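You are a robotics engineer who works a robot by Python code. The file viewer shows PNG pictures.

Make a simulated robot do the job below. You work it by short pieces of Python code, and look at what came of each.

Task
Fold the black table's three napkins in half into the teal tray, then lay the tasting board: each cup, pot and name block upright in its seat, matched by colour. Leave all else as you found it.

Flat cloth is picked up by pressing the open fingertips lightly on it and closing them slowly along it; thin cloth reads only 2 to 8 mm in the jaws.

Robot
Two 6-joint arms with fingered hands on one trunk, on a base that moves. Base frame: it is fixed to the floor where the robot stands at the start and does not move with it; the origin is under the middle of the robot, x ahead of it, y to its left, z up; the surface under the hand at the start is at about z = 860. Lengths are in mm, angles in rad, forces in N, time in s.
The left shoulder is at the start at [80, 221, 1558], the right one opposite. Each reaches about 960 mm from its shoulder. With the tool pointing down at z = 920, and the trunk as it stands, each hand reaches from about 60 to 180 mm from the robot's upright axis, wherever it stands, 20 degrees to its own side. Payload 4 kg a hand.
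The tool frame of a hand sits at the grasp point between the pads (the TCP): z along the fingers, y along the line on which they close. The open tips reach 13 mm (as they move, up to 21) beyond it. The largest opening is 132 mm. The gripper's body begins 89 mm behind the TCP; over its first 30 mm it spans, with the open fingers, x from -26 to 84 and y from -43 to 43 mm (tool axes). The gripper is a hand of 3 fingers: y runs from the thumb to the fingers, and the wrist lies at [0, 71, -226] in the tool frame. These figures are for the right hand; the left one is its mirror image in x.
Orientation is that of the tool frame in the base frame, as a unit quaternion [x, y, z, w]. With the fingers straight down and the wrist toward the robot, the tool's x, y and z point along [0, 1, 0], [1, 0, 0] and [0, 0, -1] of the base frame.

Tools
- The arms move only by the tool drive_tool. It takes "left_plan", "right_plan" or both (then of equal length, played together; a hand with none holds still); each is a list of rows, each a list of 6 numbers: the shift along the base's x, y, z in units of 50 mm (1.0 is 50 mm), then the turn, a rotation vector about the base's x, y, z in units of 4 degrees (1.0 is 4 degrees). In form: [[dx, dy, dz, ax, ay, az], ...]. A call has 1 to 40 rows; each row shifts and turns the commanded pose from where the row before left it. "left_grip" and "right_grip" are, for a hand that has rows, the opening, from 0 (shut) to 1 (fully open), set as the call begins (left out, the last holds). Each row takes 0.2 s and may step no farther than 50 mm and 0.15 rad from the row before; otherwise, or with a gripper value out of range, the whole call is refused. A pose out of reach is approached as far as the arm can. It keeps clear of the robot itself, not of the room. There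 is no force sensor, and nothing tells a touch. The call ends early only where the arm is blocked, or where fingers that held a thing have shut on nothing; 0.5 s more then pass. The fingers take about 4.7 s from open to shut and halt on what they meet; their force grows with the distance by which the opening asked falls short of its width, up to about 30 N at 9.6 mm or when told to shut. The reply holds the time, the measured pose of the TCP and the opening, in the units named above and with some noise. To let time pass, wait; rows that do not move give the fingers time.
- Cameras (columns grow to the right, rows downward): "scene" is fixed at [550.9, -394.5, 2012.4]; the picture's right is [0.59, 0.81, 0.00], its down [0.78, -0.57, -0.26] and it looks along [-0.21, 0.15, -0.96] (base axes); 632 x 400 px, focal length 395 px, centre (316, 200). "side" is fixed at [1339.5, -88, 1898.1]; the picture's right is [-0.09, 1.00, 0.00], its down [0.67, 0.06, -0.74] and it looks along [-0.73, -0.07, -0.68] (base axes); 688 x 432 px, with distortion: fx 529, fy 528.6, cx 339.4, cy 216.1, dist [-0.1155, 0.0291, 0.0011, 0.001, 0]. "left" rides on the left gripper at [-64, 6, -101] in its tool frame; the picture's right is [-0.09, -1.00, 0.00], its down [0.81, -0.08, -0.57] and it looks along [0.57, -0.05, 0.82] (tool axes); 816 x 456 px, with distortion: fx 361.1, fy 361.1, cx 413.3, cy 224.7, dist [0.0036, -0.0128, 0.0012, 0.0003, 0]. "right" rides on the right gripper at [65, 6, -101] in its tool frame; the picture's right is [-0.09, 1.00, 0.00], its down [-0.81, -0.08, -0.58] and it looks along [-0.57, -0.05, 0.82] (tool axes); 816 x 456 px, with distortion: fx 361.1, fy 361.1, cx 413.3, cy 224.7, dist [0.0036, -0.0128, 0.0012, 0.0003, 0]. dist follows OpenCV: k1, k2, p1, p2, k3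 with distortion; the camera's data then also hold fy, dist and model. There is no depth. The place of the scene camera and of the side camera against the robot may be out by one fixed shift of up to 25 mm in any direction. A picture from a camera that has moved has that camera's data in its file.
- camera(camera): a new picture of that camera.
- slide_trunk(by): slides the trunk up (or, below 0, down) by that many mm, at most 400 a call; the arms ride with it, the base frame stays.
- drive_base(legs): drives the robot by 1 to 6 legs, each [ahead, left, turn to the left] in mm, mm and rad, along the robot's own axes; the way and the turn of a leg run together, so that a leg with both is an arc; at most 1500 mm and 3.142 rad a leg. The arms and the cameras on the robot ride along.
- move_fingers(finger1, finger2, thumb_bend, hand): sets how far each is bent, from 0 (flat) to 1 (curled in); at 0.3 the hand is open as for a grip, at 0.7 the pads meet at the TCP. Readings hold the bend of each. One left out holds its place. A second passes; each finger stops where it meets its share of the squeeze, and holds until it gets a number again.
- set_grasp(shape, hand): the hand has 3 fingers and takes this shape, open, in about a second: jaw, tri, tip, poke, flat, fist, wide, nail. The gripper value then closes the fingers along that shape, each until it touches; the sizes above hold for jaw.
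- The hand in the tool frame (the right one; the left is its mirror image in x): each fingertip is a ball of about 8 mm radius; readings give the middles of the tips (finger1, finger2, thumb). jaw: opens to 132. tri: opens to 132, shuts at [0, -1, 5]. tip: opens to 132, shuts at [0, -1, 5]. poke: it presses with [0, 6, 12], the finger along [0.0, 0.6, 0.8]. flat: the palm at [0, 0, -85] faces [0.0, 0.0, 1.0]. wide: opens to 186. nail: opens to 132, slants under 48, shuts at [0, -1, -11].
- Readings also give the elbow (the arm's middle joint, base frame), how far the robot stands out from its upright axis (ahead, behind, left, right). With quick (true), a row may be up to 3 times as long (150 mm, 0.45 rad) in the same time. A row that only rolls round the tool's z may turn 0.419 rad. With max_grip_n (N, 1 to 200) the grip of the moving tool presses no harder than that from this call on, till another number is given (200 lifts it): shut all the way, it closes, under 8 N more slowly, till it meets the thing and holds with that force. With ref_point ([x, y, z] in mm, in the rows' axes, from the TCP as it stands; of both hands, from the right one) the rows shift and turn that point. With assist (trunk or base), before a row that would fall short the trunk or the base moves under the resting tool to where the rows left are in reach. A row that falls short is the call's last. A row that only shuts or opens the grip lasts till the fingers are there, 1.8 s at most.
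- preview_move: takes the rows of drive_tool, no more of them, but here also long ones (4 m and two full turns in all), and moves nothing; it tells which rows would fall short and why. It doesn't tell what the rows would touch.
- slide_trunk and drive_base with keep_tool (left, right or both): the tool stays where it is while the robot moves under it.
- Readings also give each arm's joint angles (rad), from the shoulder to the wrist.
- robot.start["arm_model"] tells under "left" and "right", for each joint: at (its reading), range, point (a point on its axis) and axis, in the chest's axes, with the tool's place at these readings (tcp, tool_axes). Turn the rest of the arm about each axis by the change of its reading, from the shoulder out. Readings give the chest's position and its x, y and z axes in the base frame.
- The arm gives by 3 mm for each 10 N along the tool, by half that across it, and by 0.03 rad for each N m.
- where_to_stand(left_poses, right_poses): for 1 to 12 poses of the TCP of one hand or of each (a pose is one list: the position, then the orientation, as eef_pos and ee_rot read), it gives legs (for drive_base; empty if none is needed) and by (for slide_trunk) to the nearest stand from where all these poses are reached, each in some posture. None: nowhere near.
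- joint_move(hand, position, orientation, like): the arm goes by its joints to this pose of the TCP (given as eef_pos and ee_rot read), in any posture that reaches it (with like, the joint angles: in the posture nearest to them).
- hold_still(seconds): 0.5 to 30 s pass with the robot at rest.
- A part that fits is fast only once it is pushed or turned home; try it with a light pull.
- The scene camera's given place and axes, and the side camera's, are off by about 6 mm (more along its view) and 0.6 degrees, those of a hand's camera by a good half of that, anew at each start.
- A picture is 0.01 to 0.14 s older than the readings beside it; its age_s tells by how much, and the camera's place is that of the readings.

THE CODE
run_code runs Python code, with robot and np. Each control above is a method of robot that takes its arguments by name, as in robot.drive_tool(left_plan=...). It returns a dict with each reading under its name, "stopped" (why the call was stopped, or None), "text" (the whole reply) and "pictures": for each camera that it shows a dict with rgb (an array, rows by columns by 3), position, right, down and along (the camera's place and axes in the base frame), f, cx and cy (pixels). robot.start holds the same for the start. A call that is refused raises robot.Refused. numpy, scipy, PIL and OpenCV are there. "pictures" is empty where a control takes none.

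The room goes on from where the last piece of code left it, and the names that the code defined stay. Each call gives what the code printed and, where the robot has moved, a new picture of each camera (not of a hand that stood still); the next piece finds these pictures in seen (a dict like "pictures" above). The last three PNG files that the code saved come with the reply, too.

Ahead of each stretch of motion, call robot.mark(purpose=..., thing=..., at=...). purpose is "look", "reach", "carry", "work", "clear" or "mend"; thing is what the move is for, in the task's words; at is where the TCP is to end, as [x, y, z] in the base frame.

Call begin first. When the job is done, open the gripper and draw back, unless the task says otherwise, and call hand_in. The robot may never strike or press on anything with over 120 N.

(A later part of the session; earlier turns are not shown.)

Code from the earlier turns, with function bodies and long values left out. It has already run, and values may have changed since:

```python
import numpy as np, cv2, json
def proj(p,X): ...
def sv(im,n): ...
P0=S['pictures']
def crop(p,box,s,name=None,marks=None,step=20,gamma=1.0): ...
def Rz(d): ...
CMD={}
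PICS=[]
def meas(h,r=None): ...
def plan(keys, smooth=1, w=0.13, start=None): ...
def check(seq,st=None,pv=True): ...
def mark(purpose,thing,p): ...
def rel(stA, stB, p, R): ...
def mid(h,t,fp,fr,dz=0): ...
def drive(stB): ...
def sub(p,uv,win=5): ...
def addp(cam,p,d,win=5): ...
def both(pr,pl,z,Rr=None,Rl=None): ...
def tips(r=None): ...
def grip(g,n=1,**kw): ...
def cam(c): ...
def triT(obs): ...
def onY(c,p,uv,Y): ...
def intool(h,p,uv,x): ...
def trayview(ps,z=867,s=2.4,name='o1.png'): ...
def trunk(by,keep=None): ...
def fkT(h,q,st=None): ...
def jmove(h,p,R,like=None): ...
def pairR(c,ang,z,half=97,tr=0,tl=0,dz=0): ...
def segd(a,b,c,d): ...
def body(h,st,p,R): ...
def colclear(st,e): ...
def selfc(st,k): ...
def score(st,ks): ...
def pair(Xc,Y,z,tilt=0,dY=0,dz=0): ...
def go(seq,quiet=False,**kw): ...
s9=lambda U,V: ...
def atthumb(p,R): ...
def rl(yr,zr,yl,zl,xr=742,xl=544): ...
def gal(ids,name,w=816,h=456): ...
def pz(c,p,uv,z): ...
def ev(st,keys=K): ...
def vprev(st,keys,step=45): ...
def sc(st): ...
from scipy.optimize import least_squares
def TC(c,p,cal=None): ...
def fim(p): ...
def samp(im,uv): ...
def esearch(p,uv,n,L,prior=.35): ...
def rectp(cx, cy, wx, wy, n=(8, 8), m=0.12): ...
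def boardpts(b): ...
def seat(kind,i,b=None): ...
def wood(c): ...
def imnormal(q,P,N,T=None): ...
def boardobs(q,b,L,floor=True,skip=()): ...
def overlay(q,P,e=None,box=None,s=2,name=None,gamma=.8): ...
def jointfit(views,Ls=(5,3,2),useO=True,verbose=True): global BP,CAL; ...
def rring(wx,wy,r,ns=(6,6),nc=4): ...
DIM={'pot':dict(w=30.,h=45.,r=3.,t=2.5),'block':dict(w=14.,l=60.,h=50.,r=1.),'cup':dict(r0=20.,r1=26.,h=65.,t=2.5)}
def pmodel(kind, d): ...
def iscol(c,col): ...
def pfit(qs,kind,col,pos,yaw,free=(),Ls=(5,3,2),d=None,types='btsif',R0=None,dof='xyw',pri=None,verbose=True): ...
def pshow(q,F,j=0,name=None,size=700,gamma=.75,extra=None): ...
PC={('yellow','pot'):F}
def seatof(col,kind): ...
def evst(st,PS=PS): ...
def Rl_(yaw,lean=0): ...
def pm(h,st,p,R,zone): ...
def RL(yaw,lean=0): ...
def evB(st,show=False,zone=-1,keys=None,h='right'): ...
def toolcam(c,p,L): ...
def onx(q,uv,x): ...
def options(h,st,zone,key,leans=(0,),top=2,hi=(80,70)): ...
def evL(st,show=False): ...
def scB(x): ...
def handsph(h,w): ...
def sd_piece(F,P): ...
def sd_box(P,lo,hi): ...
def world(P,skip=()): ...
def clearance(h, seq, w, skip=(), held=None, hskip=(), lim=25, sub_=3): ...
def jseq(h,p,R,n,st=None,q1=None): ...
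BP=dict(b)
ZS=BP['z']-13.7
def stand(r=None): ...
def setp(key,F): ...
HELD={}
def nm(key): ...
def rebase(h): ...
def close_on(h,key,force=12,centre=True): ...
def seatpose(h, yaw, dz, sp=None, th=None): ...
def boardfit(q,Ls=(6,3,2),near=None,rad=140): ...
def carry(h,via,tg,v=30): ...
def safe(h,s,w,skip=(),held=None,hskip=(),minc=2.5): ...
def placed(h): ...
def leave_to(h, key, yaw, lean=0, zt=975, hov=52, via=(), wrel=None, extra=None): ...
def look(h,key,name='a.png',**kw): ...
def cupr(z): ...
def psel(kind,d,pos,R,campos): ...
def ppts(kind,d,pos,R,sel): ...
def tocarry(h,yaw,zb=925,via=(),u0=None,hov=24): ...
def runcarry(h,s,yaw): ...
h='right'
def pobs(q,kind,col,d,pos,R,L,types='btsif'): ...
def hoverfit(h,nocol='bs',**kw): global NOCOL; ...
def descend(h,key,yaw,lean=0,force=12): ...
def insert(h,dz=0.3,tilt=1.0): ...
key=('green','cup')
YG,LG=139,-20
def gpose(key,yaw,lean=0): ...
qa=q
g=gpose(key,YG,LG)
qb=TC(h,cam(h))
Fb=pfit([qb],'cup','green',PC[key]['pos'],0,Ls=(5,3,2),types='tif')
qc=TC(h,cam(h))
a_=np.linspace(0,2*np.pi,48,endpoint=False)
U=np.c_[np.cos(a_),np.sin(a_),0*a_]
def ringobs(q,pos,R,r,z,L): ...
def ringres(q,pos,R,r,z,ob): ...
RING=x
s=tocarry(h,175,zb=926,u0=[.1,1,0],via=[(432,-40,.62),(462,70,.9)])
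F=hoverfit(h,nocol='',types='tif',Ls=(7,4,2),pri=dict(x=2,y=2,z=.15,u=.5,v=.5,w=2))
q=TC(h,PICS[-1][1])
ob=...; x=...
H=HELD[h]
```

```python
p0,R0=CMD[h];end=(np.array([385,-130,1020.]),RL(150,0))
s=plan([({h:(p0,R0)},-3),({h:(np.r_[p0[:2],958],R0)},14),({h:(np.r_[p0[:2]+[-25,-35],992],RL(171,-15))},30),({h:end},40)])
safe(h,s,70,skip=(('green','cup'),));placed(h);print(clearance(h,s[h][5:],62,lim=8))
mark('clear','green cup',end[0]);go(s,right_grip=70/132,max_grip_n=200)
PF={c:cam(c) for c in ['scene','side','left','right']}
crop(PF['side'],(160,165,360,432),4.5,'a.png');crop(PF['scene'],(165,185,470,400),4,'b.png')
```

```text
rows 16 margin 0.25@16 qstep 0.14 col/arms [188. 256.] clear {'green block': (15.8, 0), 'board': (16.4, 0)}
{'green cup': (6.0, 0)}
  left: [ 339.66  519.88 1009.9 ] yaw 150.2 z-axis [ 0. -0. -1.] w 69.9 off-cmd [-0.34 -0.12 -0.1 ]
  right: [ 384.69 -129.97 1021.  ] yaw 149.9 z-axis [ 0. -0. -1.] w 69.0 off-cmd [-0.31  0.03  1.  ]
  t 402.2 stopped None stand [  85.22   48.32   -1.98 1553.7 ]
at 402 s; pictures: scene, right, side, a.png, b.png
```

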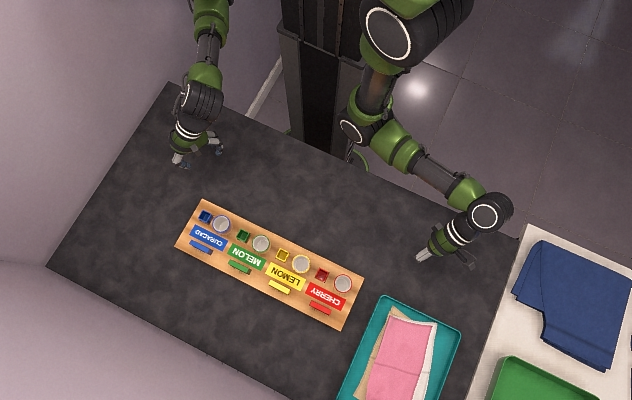

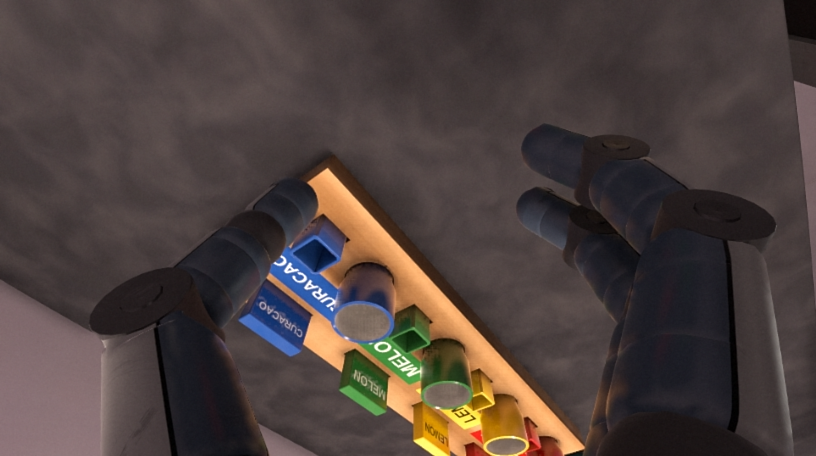

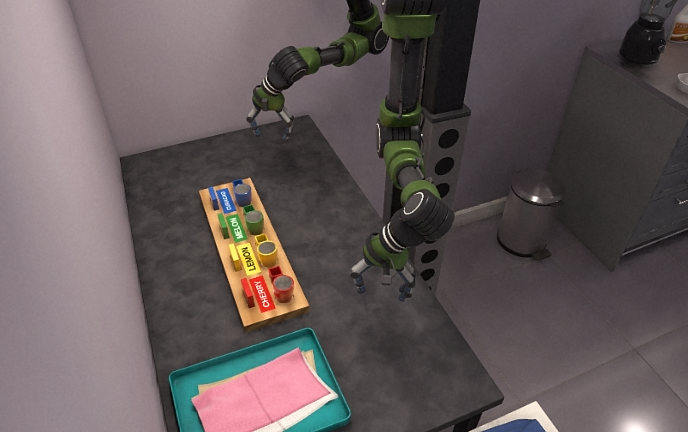

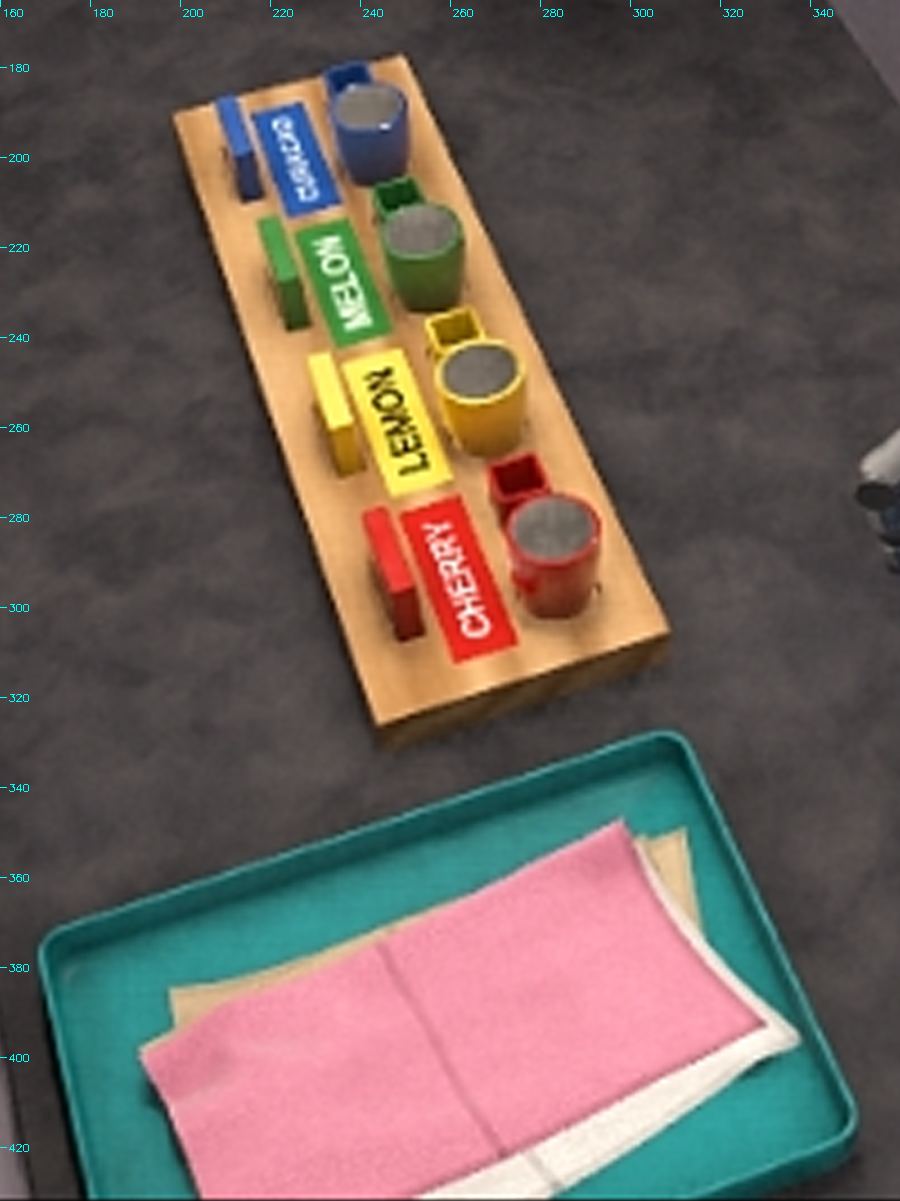

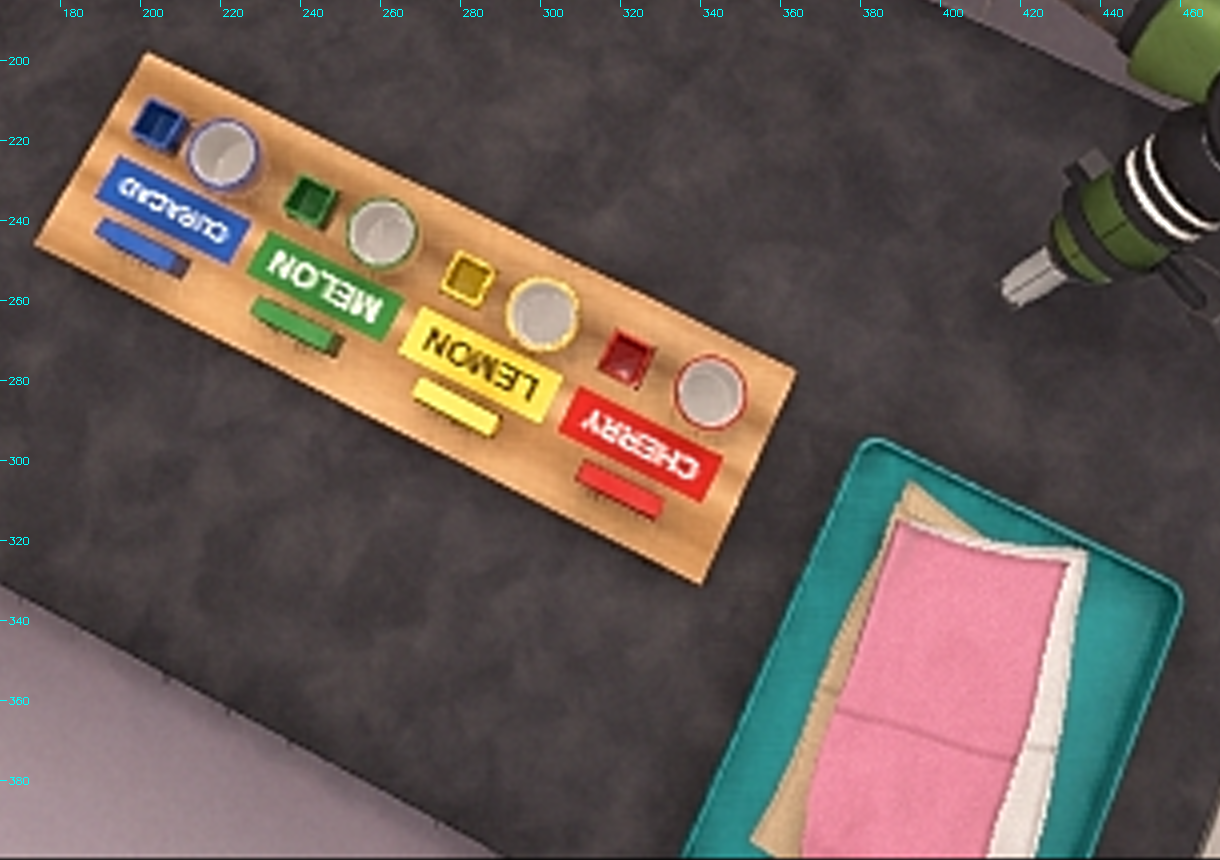

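```python
def tops(q):
    P=[]
    for (col,kind),F_ in PC.items():
        T=pmodel(kind,DIM[kind])[1][::3 if kind=='cup' else 2];P.append(T@Rz(BP['th']).T+np.r_[seatof(col,kind)[:2],ZS])
    return np.vstack(P)
q=TC('right',PF['right']);overlay(q,tops(q),None,(230,200,570,456),3.6,'a.png')
q=TC('side',PF['side']);overlay(q,tops(q),None,(195,170,315,320),7,'b.png')
sv(np.vstack([np.hstack([cv2.resize(np.ascontiguousarray(P[c]['rgb']).astype(np.uint8),(688,432)) for P in(P0,PF)]) for c in('scene','side')]),'c.png')
```

```text
at 402 s; pictures: a.png, b.png, c.png
```

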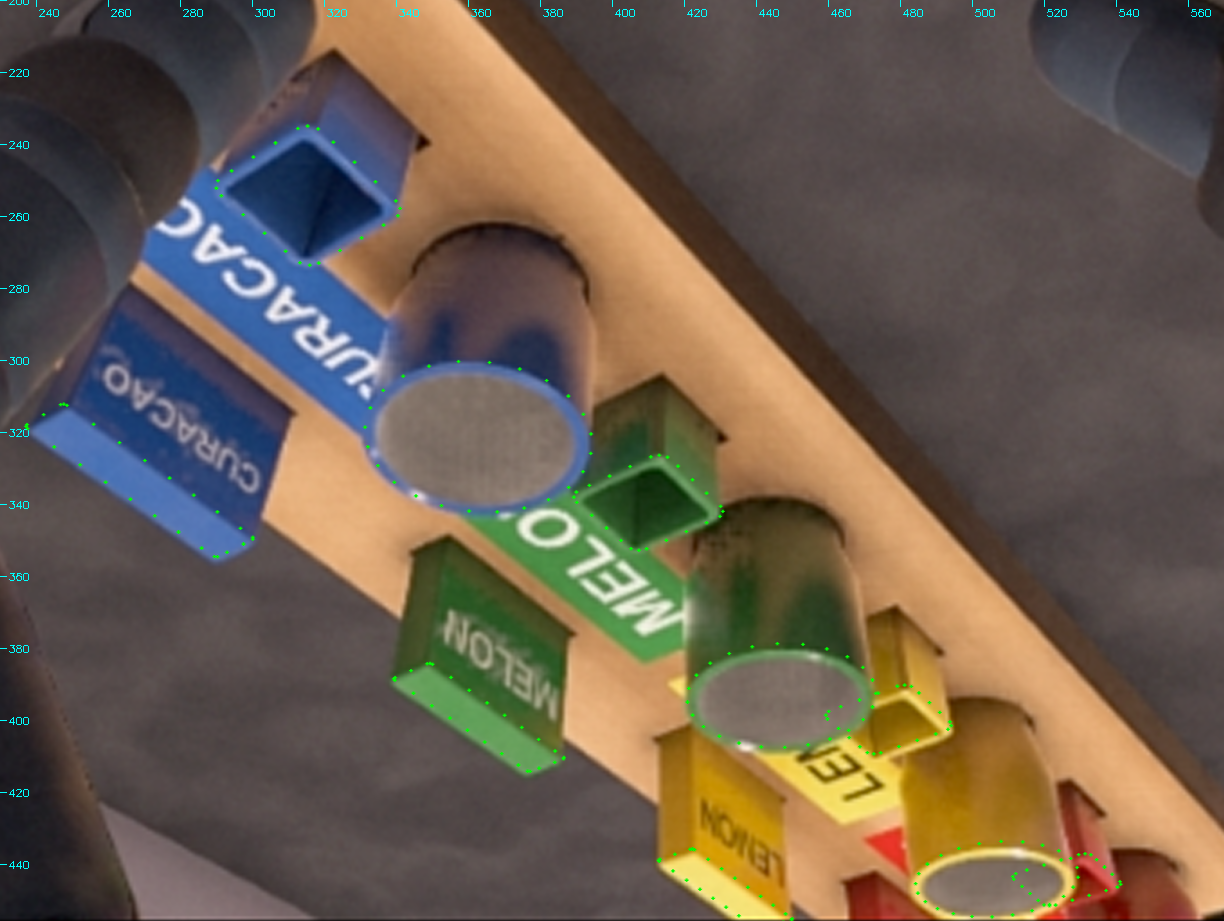

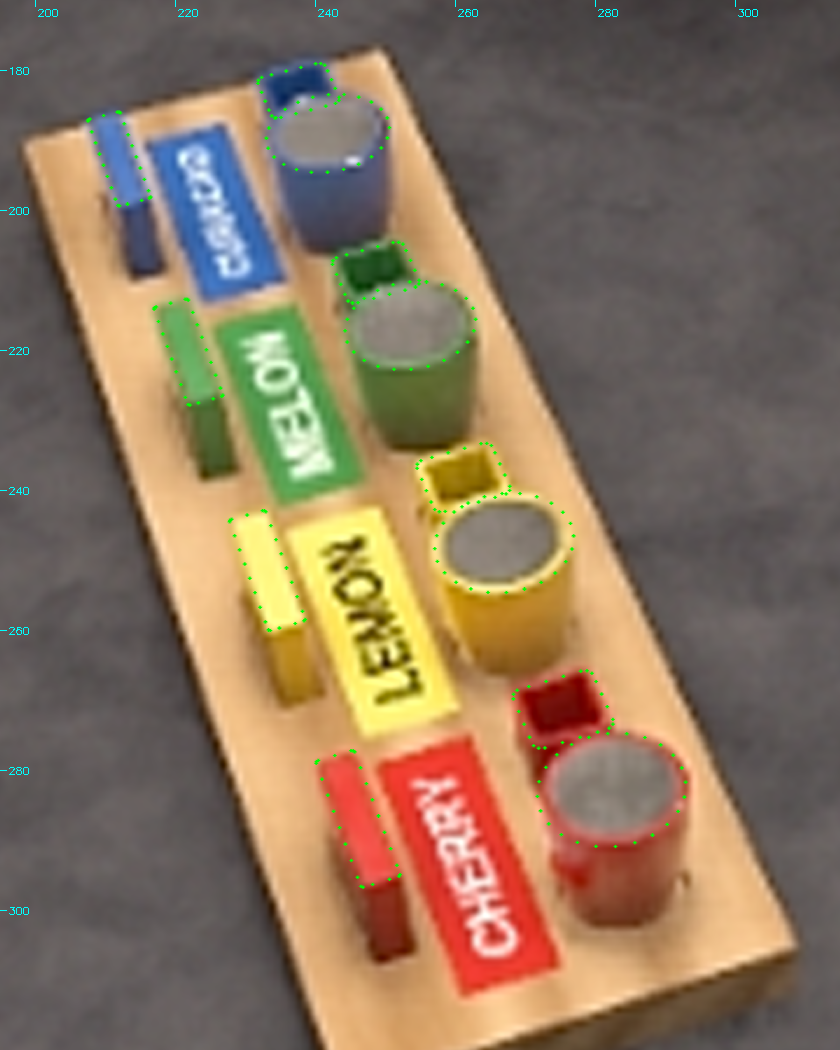

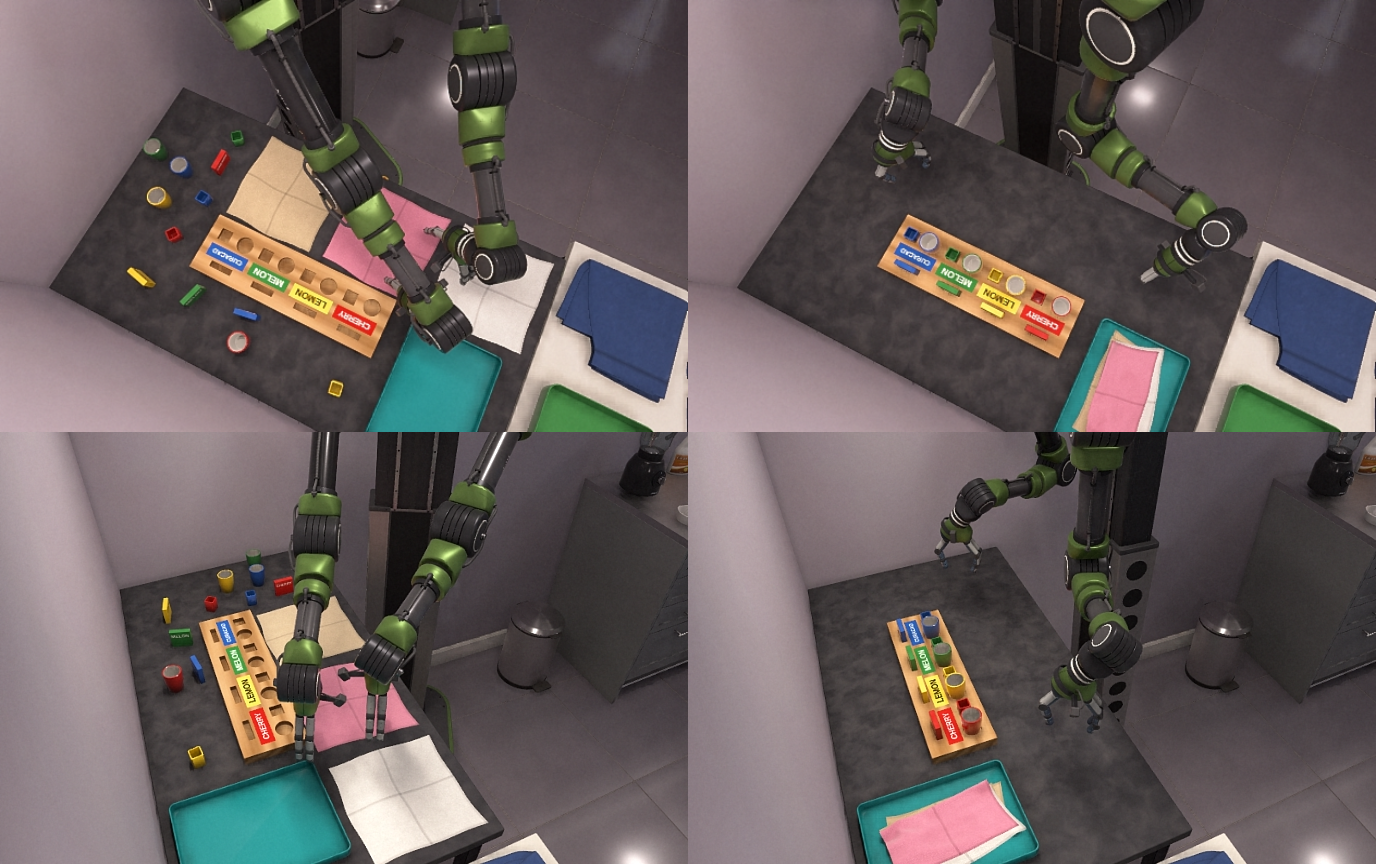

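Request:
hand_in()

```text
Handed in.
```

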